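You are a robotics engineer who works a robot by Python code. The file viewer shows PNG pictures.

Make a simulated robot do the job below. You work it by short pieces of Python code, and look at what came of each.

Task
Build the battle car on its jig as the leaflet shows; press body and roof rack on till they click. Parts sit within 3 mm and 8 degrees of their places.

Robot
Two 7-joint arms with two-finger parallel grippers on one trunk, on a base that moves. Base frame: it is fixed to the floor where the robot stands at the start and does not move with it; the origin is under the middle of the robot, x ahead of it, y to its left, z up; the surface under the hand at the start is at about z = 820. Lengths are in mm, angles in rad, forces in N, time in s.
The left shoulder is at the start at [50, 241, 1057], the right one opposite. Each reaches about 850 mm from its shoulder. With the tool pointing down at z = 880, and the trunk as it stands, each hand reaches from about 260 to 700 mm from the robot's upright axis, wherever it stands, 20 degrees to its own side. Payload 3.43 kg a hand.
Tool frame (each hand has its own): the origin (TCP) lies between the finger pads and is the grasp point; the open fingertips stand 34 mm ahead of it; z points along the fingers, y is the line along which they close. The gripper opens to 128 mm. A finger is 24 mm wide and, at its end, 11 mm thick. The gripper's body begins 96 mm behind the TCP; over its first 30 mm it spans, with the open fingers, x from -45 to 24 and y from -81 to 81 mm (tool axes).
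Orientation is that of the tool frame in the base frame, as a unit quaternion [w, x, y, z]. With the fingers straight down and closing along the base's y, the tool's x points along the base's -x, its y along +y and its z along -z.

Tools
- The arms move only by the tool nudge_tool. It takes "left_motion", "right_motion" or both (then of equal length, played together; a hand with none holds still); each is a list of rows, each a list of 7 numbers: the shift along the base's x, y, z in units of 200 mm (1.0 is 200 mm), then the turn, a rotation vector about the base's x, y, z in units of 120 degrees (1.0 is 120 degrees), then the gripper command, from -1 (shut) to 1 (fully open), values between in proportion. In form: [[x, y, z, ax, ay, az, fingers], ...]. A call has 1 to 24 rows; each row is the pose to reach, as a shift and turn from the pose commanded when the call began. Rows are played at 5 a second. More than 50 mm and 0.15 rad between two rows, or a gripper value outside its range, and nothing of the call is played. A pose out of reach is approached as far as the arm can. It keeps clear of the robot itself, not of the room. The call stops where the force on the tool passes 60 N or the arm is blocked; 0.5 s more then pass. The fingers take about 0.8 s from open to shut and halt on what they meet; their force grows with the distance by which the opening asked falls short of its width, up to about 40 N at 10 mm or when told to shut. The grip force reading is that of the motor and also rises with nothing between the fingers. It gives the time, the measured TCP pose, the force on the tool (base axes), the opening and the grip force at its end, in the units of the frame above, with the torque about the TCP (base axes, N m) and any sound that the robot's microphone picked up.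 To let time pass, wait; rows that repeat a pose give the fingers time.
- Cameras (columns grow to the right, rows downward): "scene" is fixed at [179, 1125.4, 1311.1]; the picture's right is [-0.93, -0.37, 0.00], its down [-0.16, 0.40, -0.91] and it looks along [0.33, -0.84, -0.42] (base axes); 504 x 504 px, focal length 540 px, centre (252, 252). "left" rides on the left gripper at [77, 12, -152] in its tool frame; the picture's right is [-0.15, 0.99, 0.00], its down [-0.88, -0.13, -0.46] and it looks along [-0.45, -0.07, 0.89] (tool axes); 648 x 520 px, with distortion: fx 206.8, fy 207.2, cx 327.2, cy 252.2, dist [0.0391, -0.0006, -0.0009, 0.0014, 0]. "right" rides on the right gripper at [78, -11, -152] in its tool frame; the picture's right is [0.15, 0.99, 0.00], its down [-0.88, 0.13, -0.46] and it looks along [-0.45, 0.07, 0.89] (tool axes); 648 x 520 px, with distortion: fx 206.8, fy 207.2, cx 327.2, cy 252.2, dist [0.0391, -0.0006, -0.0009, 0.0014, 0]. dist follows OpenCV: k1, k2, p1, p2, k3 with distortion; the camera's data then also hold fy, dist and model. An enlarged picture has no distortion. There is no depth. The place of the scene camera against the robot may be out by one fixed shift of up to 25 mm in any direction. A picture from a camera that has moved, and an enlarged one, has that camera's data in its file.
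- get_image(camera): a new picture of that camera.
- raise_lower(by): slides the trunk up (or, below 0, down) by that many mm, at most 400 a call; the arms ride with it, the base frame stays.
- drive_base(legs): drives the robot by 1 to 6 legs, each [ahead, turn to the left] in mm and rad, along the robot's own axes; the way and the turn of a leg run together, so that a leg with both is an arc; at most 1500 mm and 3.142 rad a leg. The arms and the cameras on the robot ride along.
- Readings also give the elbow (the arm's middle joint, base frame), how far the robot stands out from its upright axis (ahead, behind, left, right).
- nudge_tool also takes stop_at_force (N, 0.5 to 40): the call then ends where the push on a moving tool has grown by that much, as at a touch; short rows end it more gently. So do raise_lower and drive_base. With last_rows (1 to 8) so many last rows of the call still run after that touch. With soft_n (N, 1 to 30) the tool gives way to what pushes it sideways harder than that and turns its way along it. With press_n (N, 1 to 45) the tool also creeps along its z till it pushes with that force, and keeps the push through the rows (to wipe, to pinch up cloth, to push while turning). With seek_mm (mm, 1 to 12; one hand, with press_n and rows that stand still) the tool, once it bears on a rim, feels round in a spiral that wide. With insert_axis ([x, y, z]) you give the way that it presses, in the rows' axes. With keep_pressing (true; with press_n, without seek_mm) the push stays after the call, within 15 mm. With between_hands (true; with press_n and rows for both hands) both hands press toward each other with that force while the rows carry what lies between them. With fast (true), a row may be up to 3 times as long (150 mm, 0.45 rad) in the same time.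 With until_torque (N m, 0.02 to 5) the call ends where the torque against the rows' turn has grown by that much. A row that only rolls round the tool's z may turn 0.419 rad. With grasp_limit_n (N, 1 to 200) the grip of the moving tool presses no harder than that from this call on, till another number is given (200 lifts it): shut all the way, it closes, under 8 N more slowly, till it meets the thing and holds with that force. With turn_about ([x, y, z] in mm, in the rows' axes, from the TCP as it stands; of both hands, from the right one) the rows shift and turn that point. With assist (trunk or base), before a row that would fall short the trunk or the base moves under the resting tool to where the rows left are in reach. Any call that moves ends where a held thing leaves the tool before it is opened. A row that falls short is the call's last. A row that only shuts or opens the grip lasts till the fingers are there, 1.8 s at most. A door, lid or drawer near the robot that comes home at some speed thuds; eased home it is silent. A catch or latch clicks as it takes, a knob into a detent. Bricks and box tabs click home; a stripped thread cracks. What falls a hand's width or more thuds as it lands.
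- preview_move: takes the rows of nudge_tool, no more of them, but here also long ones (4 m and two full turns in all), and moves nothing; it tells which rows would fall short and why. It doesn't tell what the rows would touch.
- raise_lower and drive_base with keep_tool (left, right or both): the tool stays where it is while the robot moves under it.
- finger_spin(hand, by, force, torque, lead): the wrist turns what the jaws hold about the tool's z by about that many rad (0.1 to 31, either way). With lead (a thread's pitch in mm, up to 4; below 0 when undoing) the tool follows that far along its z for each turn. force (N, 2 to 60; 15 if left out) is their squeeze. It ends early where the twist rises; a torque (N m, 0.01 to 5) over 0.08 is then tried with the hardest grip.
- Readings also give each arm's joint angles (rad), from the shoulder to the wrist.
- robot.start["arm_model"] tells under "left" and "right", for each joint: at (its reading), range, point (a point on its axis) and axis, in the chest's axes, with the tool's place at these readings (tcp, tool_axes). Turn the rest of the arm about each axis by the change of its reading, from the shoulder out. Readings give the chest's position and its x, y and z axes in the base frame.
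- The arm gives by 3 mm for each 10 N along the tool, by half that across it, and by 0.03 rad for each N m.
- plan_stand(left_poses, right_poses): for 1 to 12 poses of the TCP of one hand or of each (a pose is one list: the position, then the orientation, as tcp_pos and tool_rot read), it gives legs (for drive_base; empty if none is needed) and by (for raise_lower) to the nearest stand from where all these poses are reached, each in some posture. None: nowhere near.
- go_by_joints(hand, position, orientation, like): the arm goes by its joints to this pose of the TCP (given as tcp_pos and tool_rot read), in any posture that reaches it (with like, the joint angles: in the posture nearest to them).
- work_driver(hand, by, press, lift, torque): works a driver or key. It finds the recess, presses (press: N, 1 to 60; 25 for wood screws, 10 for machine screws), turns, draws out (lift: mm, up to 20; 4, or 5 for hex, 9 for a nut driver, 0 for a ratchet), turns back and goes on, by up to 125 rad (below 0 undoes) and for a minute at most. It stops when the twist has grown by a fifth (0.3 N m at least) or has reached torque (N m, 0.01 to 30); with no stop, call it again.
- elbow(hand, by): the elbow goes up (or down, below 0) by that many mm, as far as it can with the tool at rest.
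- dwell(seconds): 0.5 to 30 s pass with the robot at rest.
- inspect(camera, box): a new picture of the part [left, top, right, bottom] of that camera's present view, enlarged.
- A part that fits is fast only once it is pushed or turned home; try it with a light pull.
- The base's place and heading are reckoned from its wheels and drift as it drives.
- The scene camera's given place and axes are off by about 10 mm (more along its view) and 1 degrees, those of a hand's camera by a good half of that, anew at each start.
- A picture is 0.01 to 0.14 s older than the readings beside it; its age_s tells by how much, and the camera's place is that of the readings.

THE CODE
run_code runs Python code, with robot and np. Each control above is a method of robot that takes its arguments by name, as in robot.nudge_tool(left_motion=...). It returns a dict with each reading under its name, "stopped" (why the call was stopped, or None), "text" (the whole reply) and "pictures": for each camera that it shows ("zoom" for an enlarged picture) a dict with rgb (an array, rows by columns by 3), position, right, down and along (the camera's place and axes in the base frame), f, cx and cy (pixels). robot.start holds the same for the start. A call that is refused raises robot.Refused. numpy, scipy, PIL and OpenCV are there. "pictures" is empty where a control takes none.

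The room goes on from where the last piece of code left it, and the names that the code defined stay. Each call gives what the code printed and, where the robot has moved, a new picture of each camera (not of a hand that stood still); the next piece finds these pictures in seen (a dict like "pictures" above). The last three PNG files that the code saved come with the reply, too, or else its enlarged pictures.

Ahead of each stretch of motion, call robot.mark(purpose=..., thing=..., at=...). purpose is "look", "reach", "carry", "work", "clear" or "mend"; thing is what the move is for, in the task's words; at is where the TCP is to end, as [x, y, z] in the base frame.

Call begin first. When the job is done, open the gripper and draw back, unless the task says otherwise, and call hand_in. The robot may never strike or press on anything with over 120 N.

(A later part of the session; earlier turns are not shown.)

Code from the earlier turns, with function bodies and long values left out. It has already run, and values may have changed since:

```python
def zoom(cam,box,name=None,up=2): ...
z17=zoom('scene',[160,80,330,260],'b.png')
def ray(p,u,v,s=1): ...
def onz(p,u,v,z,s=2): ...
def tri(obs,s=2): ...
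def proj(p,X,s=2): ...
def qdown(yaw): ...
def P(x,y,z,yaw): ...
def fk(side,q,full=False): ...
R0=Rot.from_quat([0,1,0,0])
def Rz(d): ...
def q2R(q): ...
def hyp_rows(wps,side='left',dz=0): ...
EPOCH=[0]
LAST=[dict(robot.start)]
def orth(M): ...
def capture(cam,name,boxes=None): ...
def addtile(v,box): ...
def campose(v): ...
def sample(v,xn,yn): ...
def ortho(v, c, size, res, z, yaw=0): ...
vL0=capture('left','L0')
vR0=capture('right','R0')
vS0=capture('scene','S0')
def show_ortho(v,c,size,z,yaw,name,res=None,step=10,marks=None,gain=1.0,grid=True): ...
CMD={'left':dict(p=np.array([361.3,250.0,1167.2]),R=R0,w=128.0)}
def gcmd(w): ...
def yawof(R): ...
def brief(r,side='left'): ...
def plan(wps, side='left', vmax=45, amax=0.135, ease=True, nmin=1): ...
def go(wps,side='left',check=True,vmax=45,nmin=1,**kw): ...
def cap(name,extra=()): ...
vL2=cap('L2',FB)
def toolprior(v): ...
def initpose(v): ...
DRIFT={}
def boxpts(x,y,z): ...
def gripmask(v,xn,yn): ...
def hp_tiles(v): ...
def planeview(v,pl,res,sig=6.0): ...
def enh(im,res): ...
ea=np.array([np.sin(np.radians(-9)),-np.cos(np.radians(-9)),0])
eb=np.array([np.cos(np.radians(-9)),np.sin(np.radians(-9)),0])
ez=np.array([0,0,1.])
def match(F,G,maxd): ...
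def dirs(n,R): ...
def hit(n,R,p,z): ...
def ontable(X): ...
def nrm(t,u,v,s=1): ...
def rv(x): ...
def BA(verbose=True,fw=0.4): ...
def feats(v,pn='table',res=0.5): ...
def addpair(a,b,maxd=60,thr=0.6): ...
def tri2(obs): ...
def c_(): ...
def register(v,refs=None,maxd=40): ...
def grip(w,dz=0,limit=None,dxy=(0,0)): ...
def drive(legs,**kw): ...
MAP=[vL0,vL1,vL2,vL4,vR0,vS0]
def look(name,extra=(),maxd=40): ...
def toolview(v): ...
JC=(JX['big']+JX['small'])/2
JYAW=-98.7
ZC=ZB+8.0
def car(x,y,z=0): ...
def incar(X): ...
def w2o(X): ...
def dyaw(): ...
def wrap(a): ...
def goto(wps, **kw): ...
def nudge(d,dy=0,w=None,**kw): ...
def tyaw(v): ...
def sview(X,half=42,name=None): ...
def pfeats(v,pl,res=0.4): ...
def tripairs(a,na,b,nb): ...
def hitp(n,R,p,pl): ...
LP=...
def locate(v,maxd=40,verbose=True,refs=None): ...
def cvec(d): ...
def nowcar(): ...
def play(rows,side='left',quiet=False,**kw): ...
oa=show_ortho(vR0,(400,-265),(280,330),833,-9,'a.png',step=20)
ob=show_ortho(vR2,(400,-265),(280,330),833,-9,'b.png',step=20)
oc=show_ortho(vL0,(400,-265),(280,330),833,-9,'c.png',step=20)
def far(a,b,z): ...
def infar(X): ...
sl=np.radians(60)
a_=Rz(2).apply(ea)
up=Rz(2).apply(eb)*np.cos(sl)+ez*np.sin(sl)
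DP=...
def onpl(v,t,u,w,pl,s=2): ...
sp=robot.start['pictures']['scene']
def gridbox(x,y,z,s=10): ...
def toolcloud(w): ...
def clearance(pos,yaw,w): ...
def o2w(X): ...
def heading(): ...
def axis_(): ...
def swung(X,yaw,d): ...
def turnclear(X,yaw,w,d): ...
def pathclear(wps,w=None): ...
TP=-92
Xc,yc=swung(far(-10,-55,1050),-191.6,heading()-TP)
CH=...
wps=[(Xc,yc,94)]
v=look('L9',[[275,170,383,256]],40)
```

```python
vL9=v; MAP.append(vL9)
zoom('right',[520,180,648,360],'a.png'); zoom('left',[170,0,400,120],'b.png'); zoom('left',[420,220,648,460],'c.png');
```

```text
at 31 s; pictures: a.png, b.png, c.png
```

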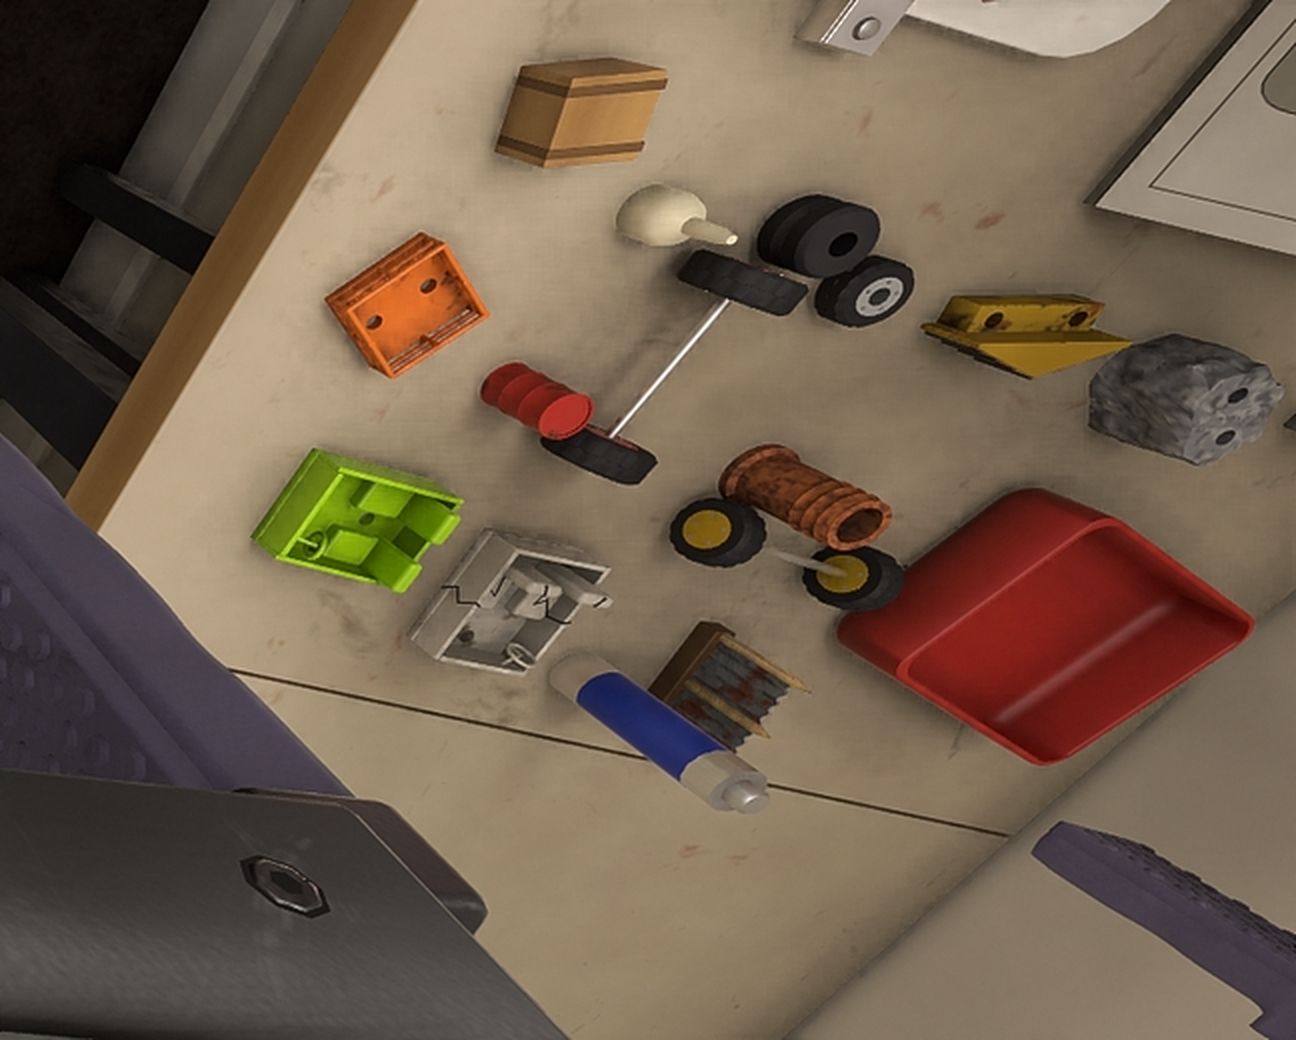

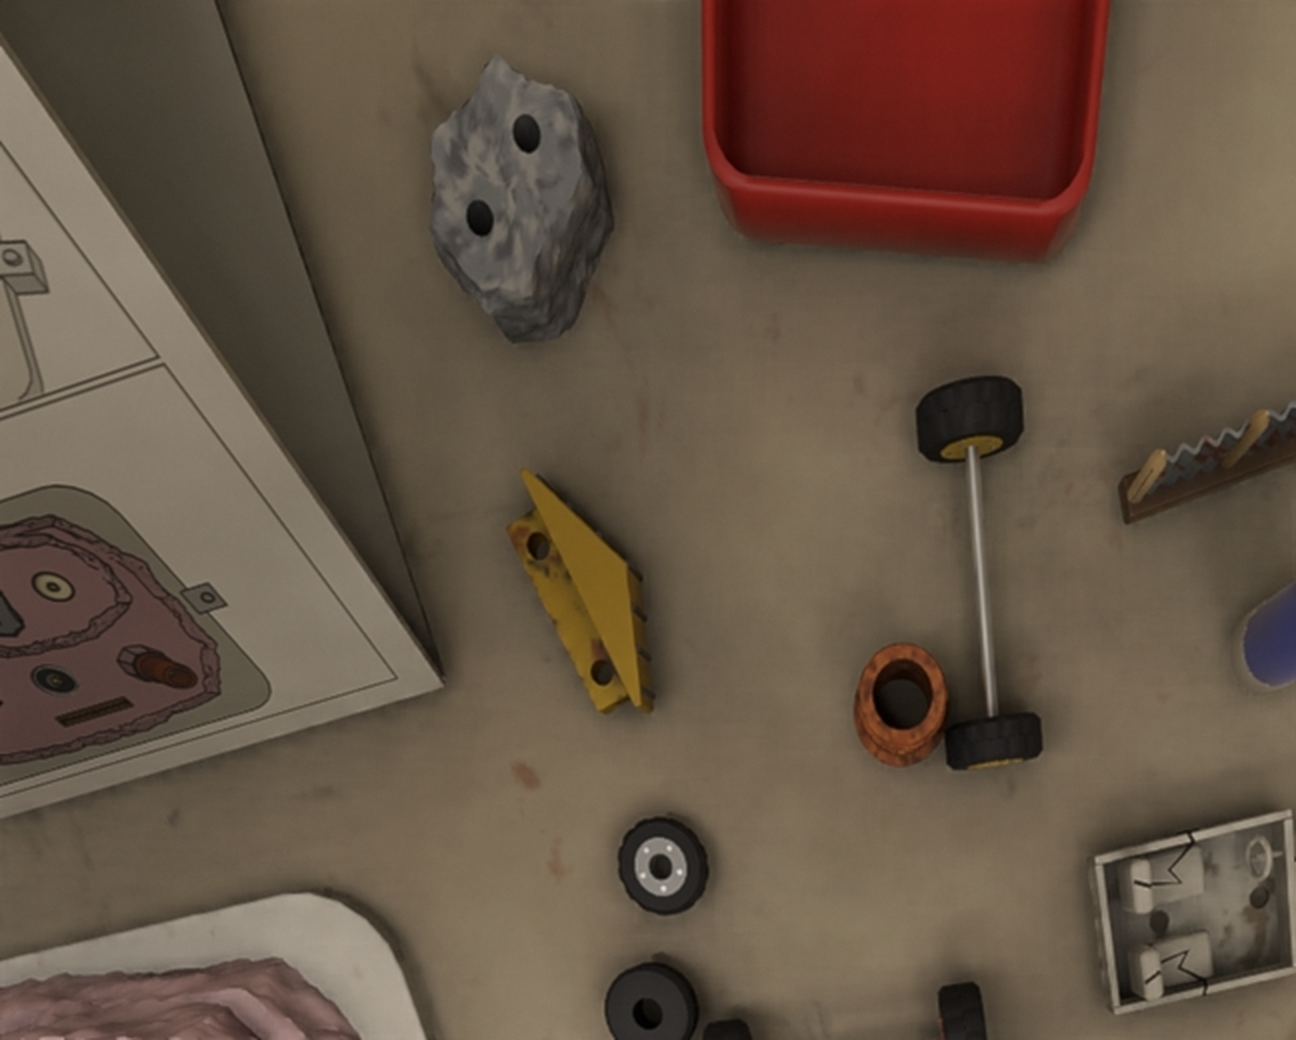

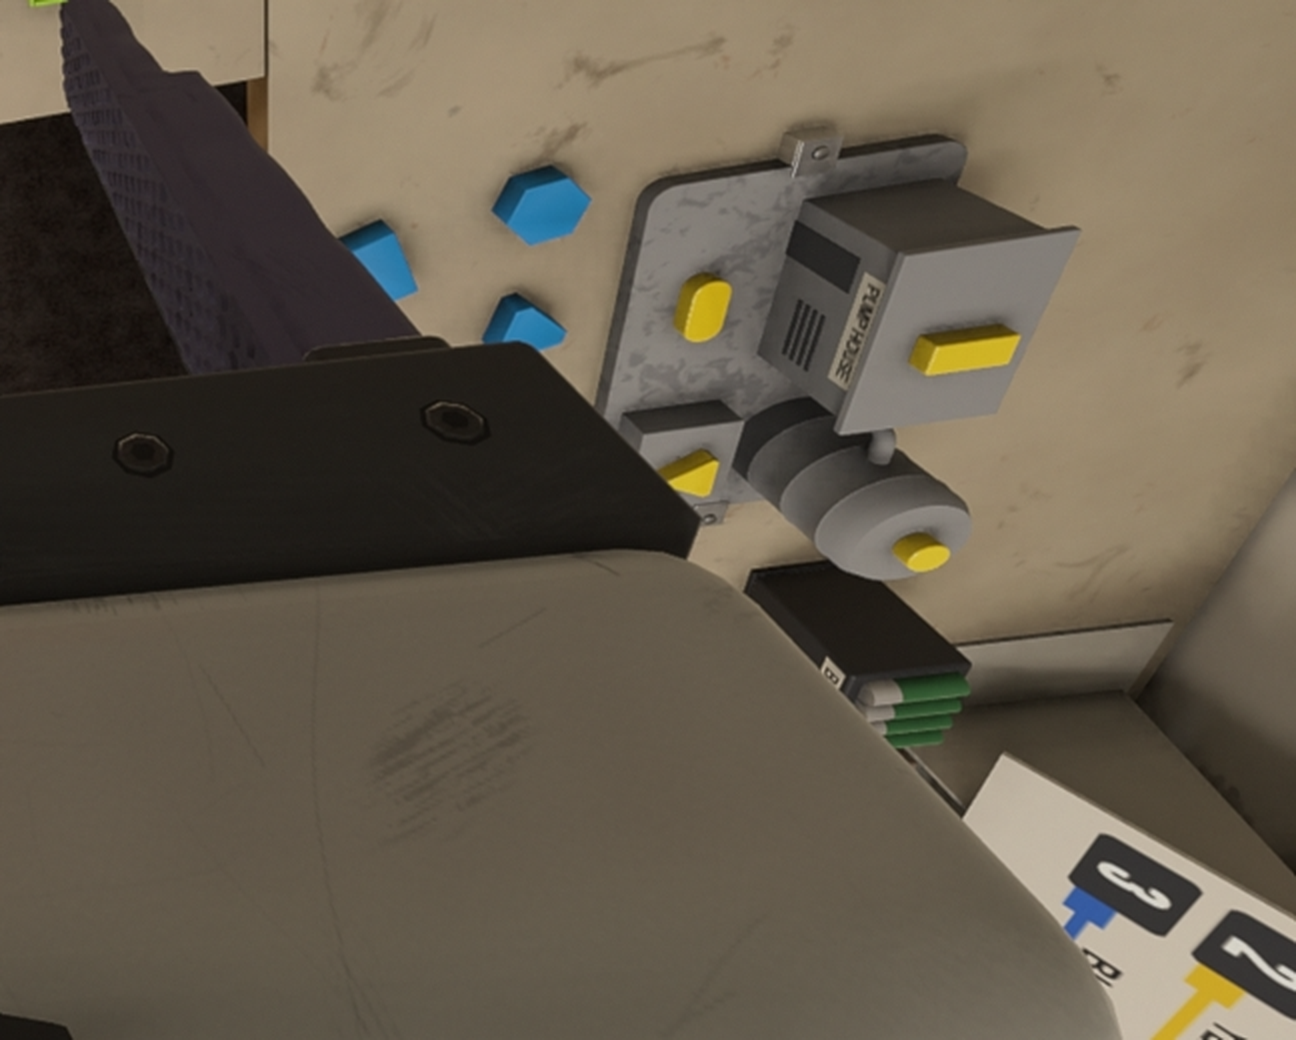

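```python
zoom('right',[0,170,280,420],'a.png'); zoom('right',[0,0,648,320],'b.png'); zoom('left',[0,0,260,320],'c.png');
```

```text
at 31 s; pictures: a.png, b.png, c.png
```

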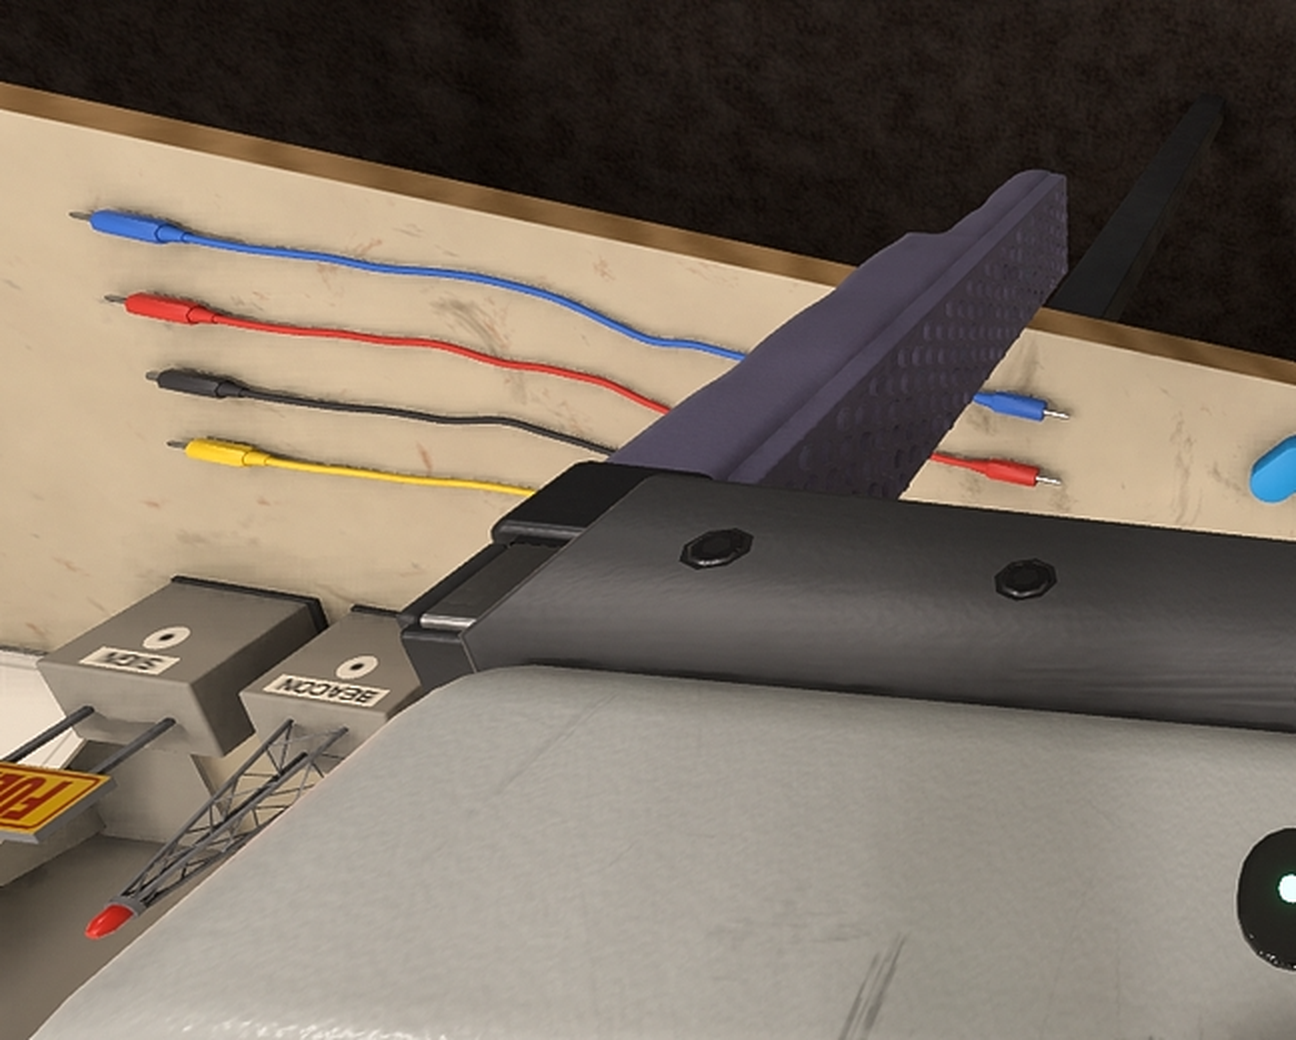

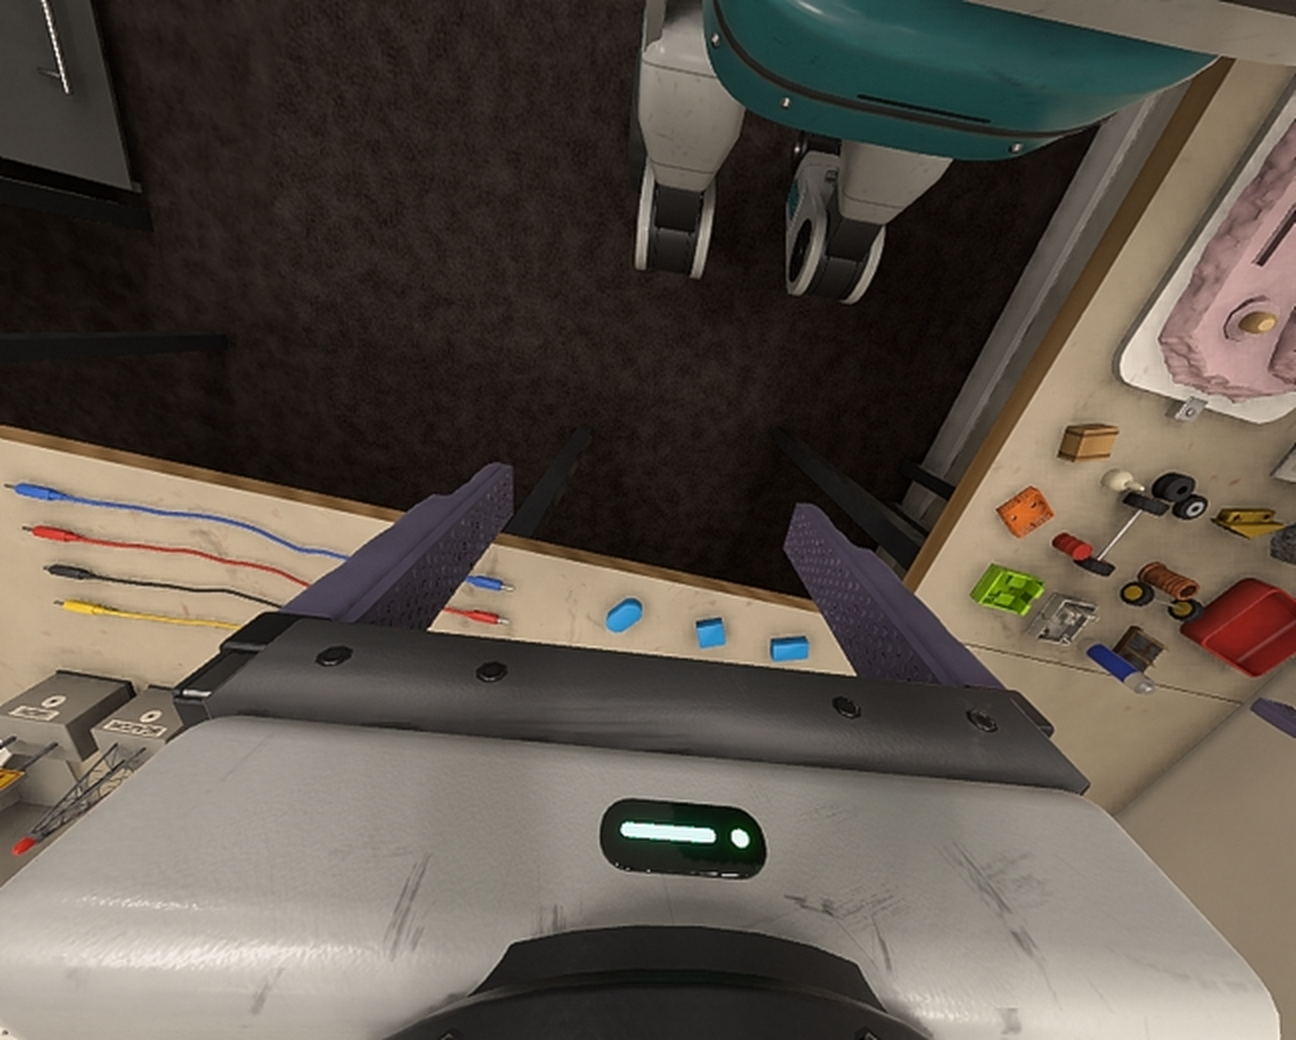

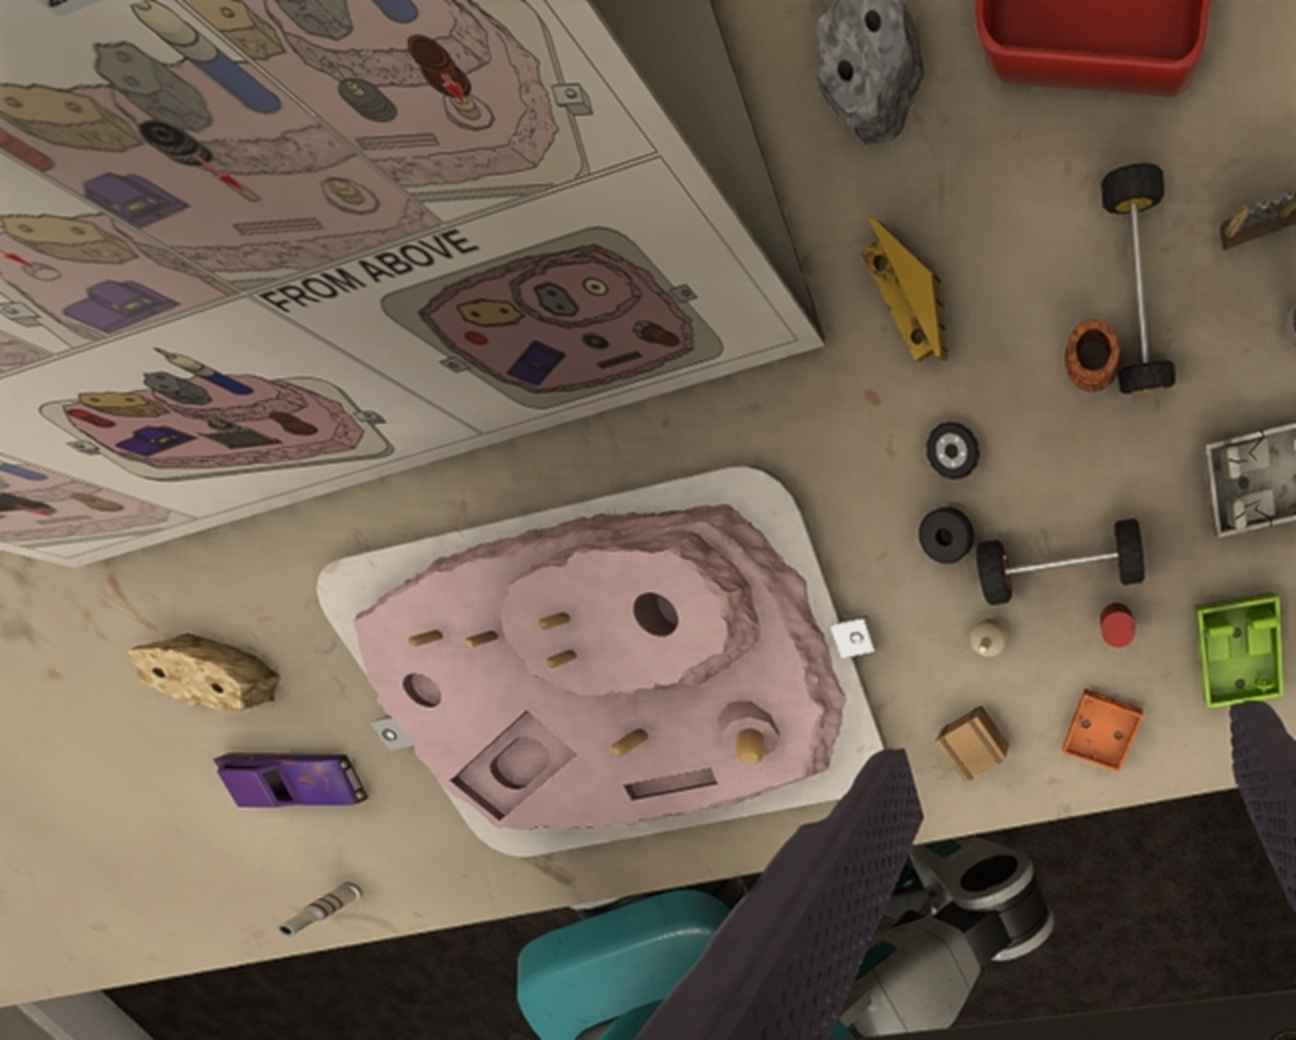

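```python
G=far(-10.25,-35.2,865.5); GY=168.15
robot.mark(purpose='reach',thing='red rear axle',at=[float(a) for a in G])
r=goto([(G+[0,0,70],GY,93),(G+[0,0,17],GY,93)])
v=look('L10',[[275,200,383,286]],8); print(infar(v['pt']),tyaw(v))
def fingerfoot(pos,yaw,w,z):
    out=[]
    for s in (1,-1):
        Q=np.array([[12,s*w/2,0],[12,s*(w/2+11),0],[-12,s*(w/2+11),0],[-12,s*w/2,0],[12,s*w/2,0]]); X=Rz(yaw).apply(Q)+[pos[0],pos[1],z]; out.append((X,(255,255,255)))
    return out
o=show_ortho(v,far(-10,-30,0),(160,110),835.4,-9,'a.png',marks=fingerfoot(v['pt'],tyaw(v),v['w'],835.4),gain=1.3)
```

```text
t 32.5 stop: None | tcp [378.2, -246.7, 882.0] yaw 169.79 zax [-0.004, 0.0004, -1.0] F [-0.5, -0.3, 0.4] T [0.0, 0.03, 0.0] w 94.2 gf 0.1
   q [-0.494, 2.199, 0.419, 2.014, 2.023, -1.21, -1.091] elbow [538.3, -10.5, 1217.9] base [53.1, 151.2, -1.588] chest [54.5, 152.7, 1056.7]
   * left joints allow a turn about the tool's z of : [1.92, -4.363]
   cmd [ 381.33 -244.83  882.5 ] yaw 169.75
L10 n 152 0 med 0.18 corr [0.15 0.18 0.22 0.71 0.62 0.31] sd [0.47 0.99 0.34 0.11 0.12 0.11] 
   TOOL [ 364.44 -249.58  882.23] yaw 168.24 zax [-0.0036, -0.0001, -1.0] drift yaw -1.59 world-odo [-13.81  -3.83   0.31]
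[ -9.67 -37.54 882.23] 168.24223024244444
at 32 s; pictures: scene, left, a.png
```

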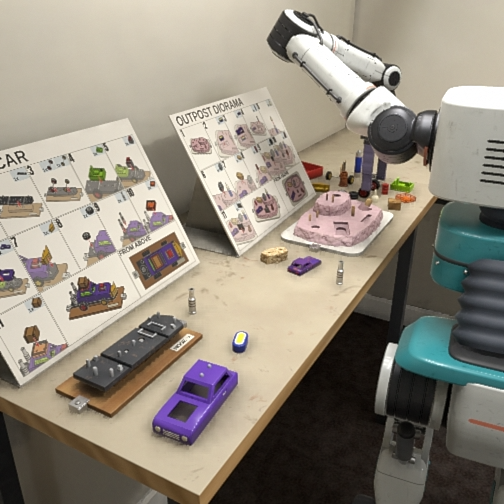

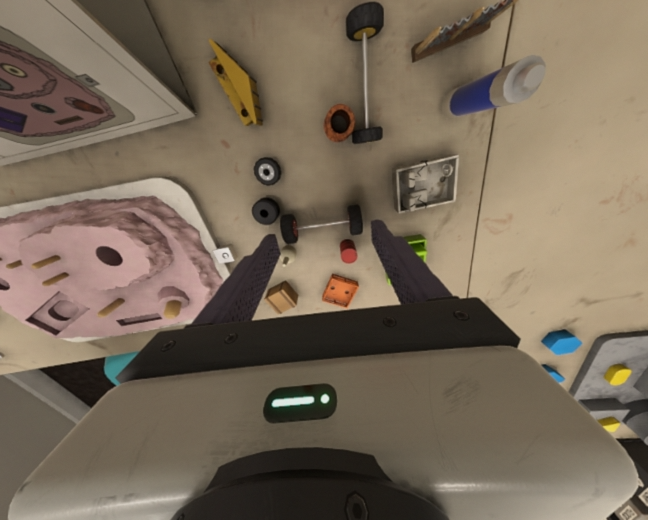

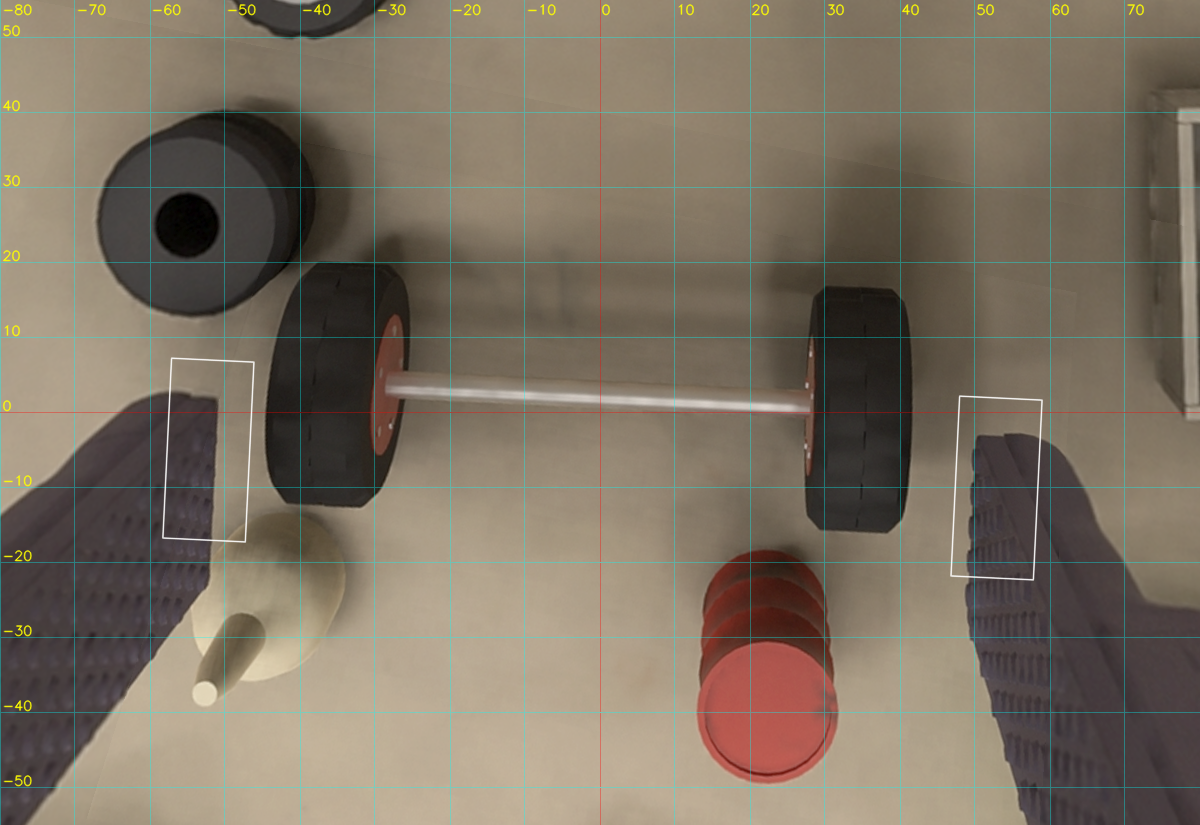

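```python
vL10=v
def fvec(a,b,z): return DRIFT[EPOCH[0]][0].T@(a*ea+b*eb+z*ez)
p=c_()
r=go([(p+fvec(-0.4,2.3,-7),0,93),(p+fvec(-0.4,2.3,-17),0,93)],vmax=8,check=False)
print(infar(o2w(r['left_tcp_pos'])))
r=grip(0,0,15)
v=look('L11',[[275,200,383,286]],8); print(infar(v['pt']),tyaw(v))
o=show_ortho(v,far(-10,-30,0),(160,110),835.4,-9,'a.png',marks=fingerfoot(v['pt'],tyaw(v),v['w'],835.4),gain=1.3)
```

```text
t 33.6 stop: None | tcp [379.9, -244.8, 864.1] yaw 169.67 zax [-0.004, 0.0004, -1.0] F [-0.5, 0.7, -0.2] T [0.05, 0.01, -0.01] w 94.2 gf 0.1
   q [-0.527, 2.192, 0.403, 2.025, 1.986, -1.169, -1.082] elbow [539.4, -16.9, 1209.6] base [53.1, 151.2, -1.588] chest [54.5, 152.8, 1056.7]
   * left joints allow a turn about the tool's z of : [1.92, -4.363]
   cmd [ 383.66 -244.73  865.5 ] yaw 169.75
[-10.82 -36.02 864.1 ]
t 35.5 stop: None | tcp [380.0, -244.8, 863.9] yaw 169.67 zax [-0.004, 0.0004, -1.0] F [0.6, 0.5, 0.4] T [-0.02, 0.02, -0.02] w 80.2 gf 12.1
   q [-0.527, 2.192, 0.401, 2.025, 1.986, -1.169, -1.082] elbow [543.8, -16.3, 1210.9] base [53.1, 151.2, -1.588] chest [54.5, 152.7, 1056.7]
   * left_mean force : [0.12, -0.16, 0.01]
   * right_mean force : [0.07, 0.11, -0.09]
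   * left joints allow a turn about the tool's z of : [1.92, -4.363]
   cmd [ 383.66 -244.73  865.5 ] yaw 169.75
L11 n 123 0 med 0.17 corr [-0.44  0.32  0.8   0.76 -0.33  0.38] sd [0.97 1.14 0.61 0.16 0.15 0.19] 
   TOOL [ 366.61 -249.1   865.  ] yaw 168.19 zax [-0.0034, 0.0003, -1.0] drift yaw -1.54 world-odo [-13.03  -4.2    0.38]
[-10.48 -35.47 865.  ] 168.18660788002163
at 35 s; pictures: scene, left, a.png
```

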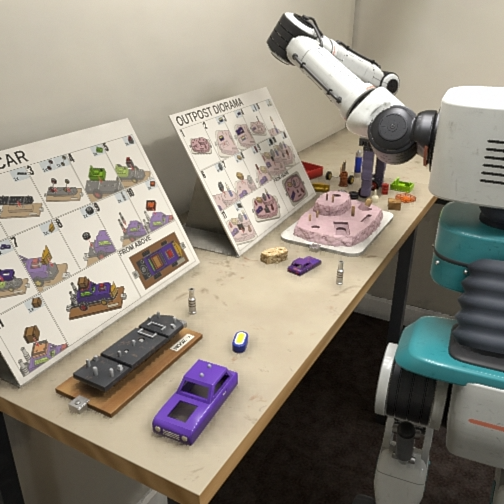

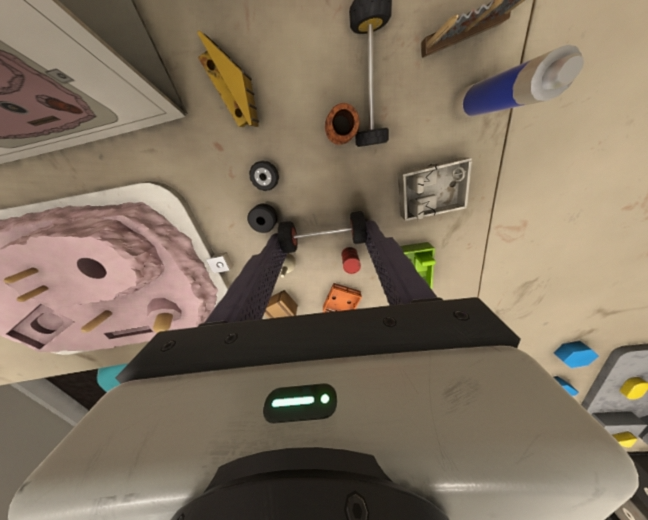

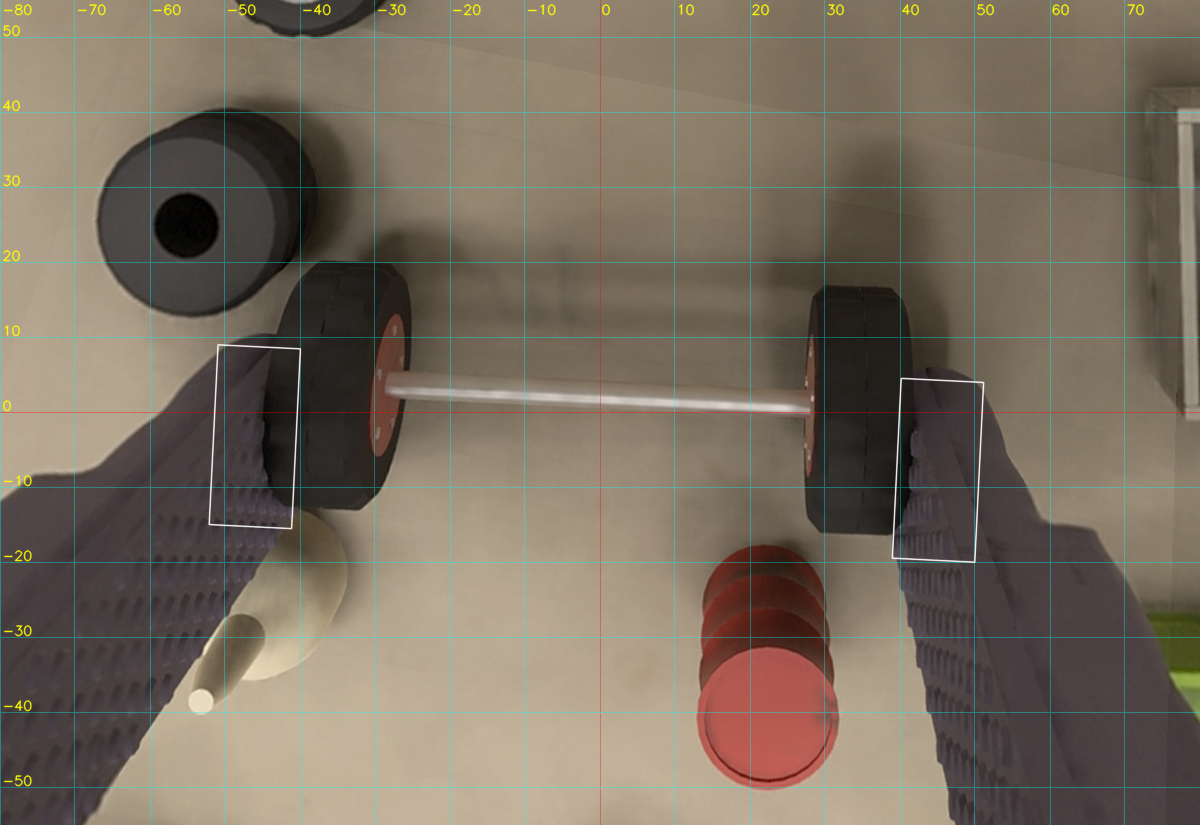

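```python
TJ=-25
def relpose(az,rad,z): return axis_()+Rz(heading()+az).apply([rad,0,0])+[0,0,z]
def transit(th,yaw_after,w,az=54,rad=485,z=1035,lift=55,pre=()):
    d=th-heading(); p=o2w(c_()); X=relpose(az,rad,z); ww=max(w,LAST[0]['left_gripper_width'])
    wps=([(p+[0,0,lift],None,CMD['left']['w'])] if lift else [])+list(pre)+[(X,yaw_after-d,w)]
    c1,c2=pathclear(wps),turnclear(X,yaw_after-d,ww,d); print('clear',c1,c2); assert min(c1,c2)>15
    r=goto(wps); assert not r['stopped']
    return drive([[0,np.radians(d)]])
HELD=[boxpts((-12,26),(-44,44),(10,48))]
T=car(-38.6+7.3,-0.2,29.6-3)
robot.mark(purpose='carry',thing='red rear axle',at=[float(a) for a in T])
r=transit(TJ,JYAW,0)
v=look('L12',[[275,200,383,286]],40); print(incar(v['pt']),tyaw(v)-JYAW,axis_(),heading())
ob=show_ortho(toolview(v),(0,0),(110,70),-29.6,0,'a.png',gain=1.3)
```

```text
clear 105.30495564962999 43.190339938587094
t 37.2 stop: None | tcp [441.2, -141.1, 1037.5] yaw -164.60 zax [0.002, 0.0003, -1.0] F [-0.9, -0.4, 0.5] T [0.03, 0.01, -0.01] w 80.2 gf 12.4
   q [0.311, 2.011, 0.188, 2.04, 2.196, -1.801, -0.771] elbow [574.2, 114.5, 1193.0] base [53.1, 151.2, -1.588] chest [54.4, 152.6, 1056.9]
   * left joints allow a turn about the tool's z of : [2.269, -4.189]
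   cmd [ 442.64 -138.11 1035.  ] yaw -164.54
t 41.1 stop: None | tcp [468.6, 404.6, 1035.5] yaw -96.32 zax [-0.0015, -0.0013, -1.0] F [0.8, -0.3, -0.1] T [-0.01, 0.0, -0.04] w 80.2 gf 11.8
   q [0.314, 2.005, 0.185, 2.039, 2.196, -1.803, -0.771] elbow [279.5, 626.6, 1191.8] base [54.5, 152.2, -0.392] chest [54.5, 152.7, 1056.9]
   cmd by odometry [ 468.42  405.52 1035.  ] -96.30047238192601 heading -22.600472381926007
L12 n 248 841 med 0.13 corr [-0.27 -0.64 17.34 -3.93  3.98 -0.23] sd [0.59 0.73 0.26 0.18 0.13 0.08] 
   TOOL [ 469.54  401.67 1036.12] yaw -96.83 zax [-0.0011, -0.0036, -1.0] drift yaw -0.55 world-odo [ 0.46 -2.86 -0.23]
[208.24 -56.74 187.12] 1.868907035201289 [ 52.58 153.81   0.  ] -23.146736997190995
at 41 s; pictures: scene, right, left, a.png
```

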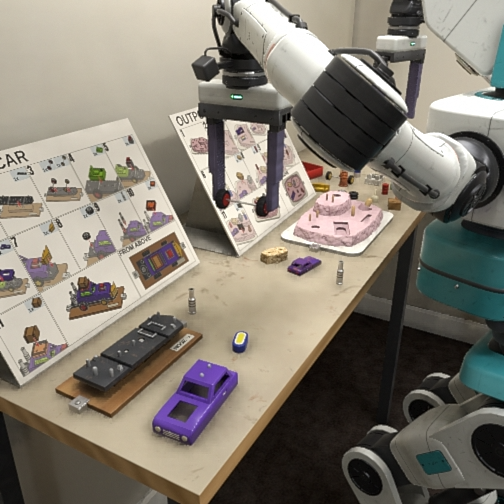

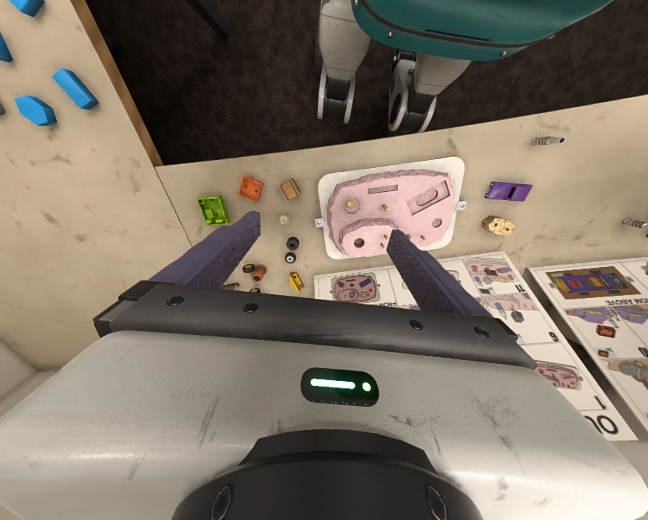

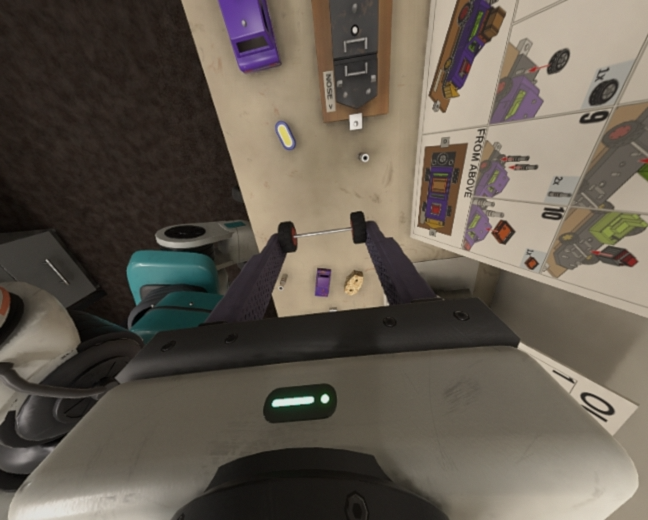

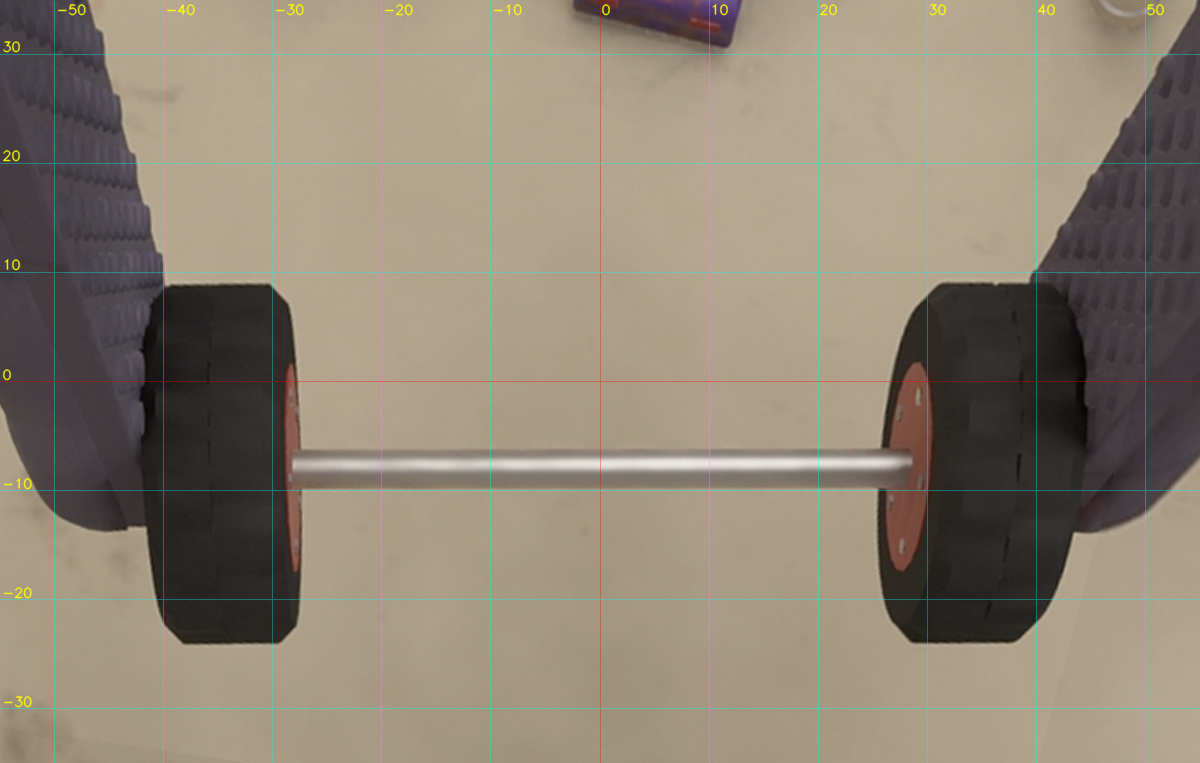

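```python
TC=np.array([-30.6,-0.1,26.3])
r=goto([(car(*(TC+[0,0,75])),JYAW,0),(car(*(TC+[0,0,22])),JYAW,0)])
def jlook(name,boxes=([275,200,383,286],),yaw0=None):
    v=look(name,list(boxes),8); print('IN CAR',incar(v['pt']),'dyaw %.2f'%wrap(tyaw(v)-(JYAW if yaw0 is None else yaw0)),'to go',TC-incar(v['pt'])); return v
v=jlook('L13')
CHO=np.array([0.4,-0.2,0])
def chmarks(): return [(car(*(np.array(CH[k])+CHO)),(255,0,0)) for k in CH]
o=show_ortho(v,car(-30,0),(120,120),ZC,JYAW,'a.png',marks=chmarks(),gain=1.3); sview(car(-30,0,10),42,'b.png');
```

```text
t 43.3 stop: None | tcp [562.1, 632.3, 897.2] yaw -98.19 zax [-0.0013, 0.0015, -1.0] F [0.9, 0.0, 0.0] T [0.0, 0.0, 0.01] w 80.2 gf 11.9
   q [0.672, 1.934, -0.77, 1.534, 1.854, -1.52, -1.602] elbow [259.9, 645.9, 1142.6] base [54.5, 152.2, -0.392] chest [54.5, 152.7, 1056.8]
   * left joints allow a turn about the tool's z of : [1.396, -5.061]
   cmd [559.02 632.91 897.3 ] yaw -98.15
L13 n 0 222 med 0.07 corr [ 0.47 -0.39 -0.84 -0.55 -0.44  0.27] sd [1.1  1.18 1.48 0.12 0.21 0.19] 
   TOOL [562.85 629.11 897.49] yaw -98.66 zax [-0.0005, 0.0015, -1.0] drift yaw -0.59 world-odo [ 2.08 -4.18  0.27]
IN CAR [-30.7    1.1   48.49] dyaw 0.04 to go [  0.1   -1.2  -22.19]
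at 43 s; pictures: scene, left, a.png, b.png
```

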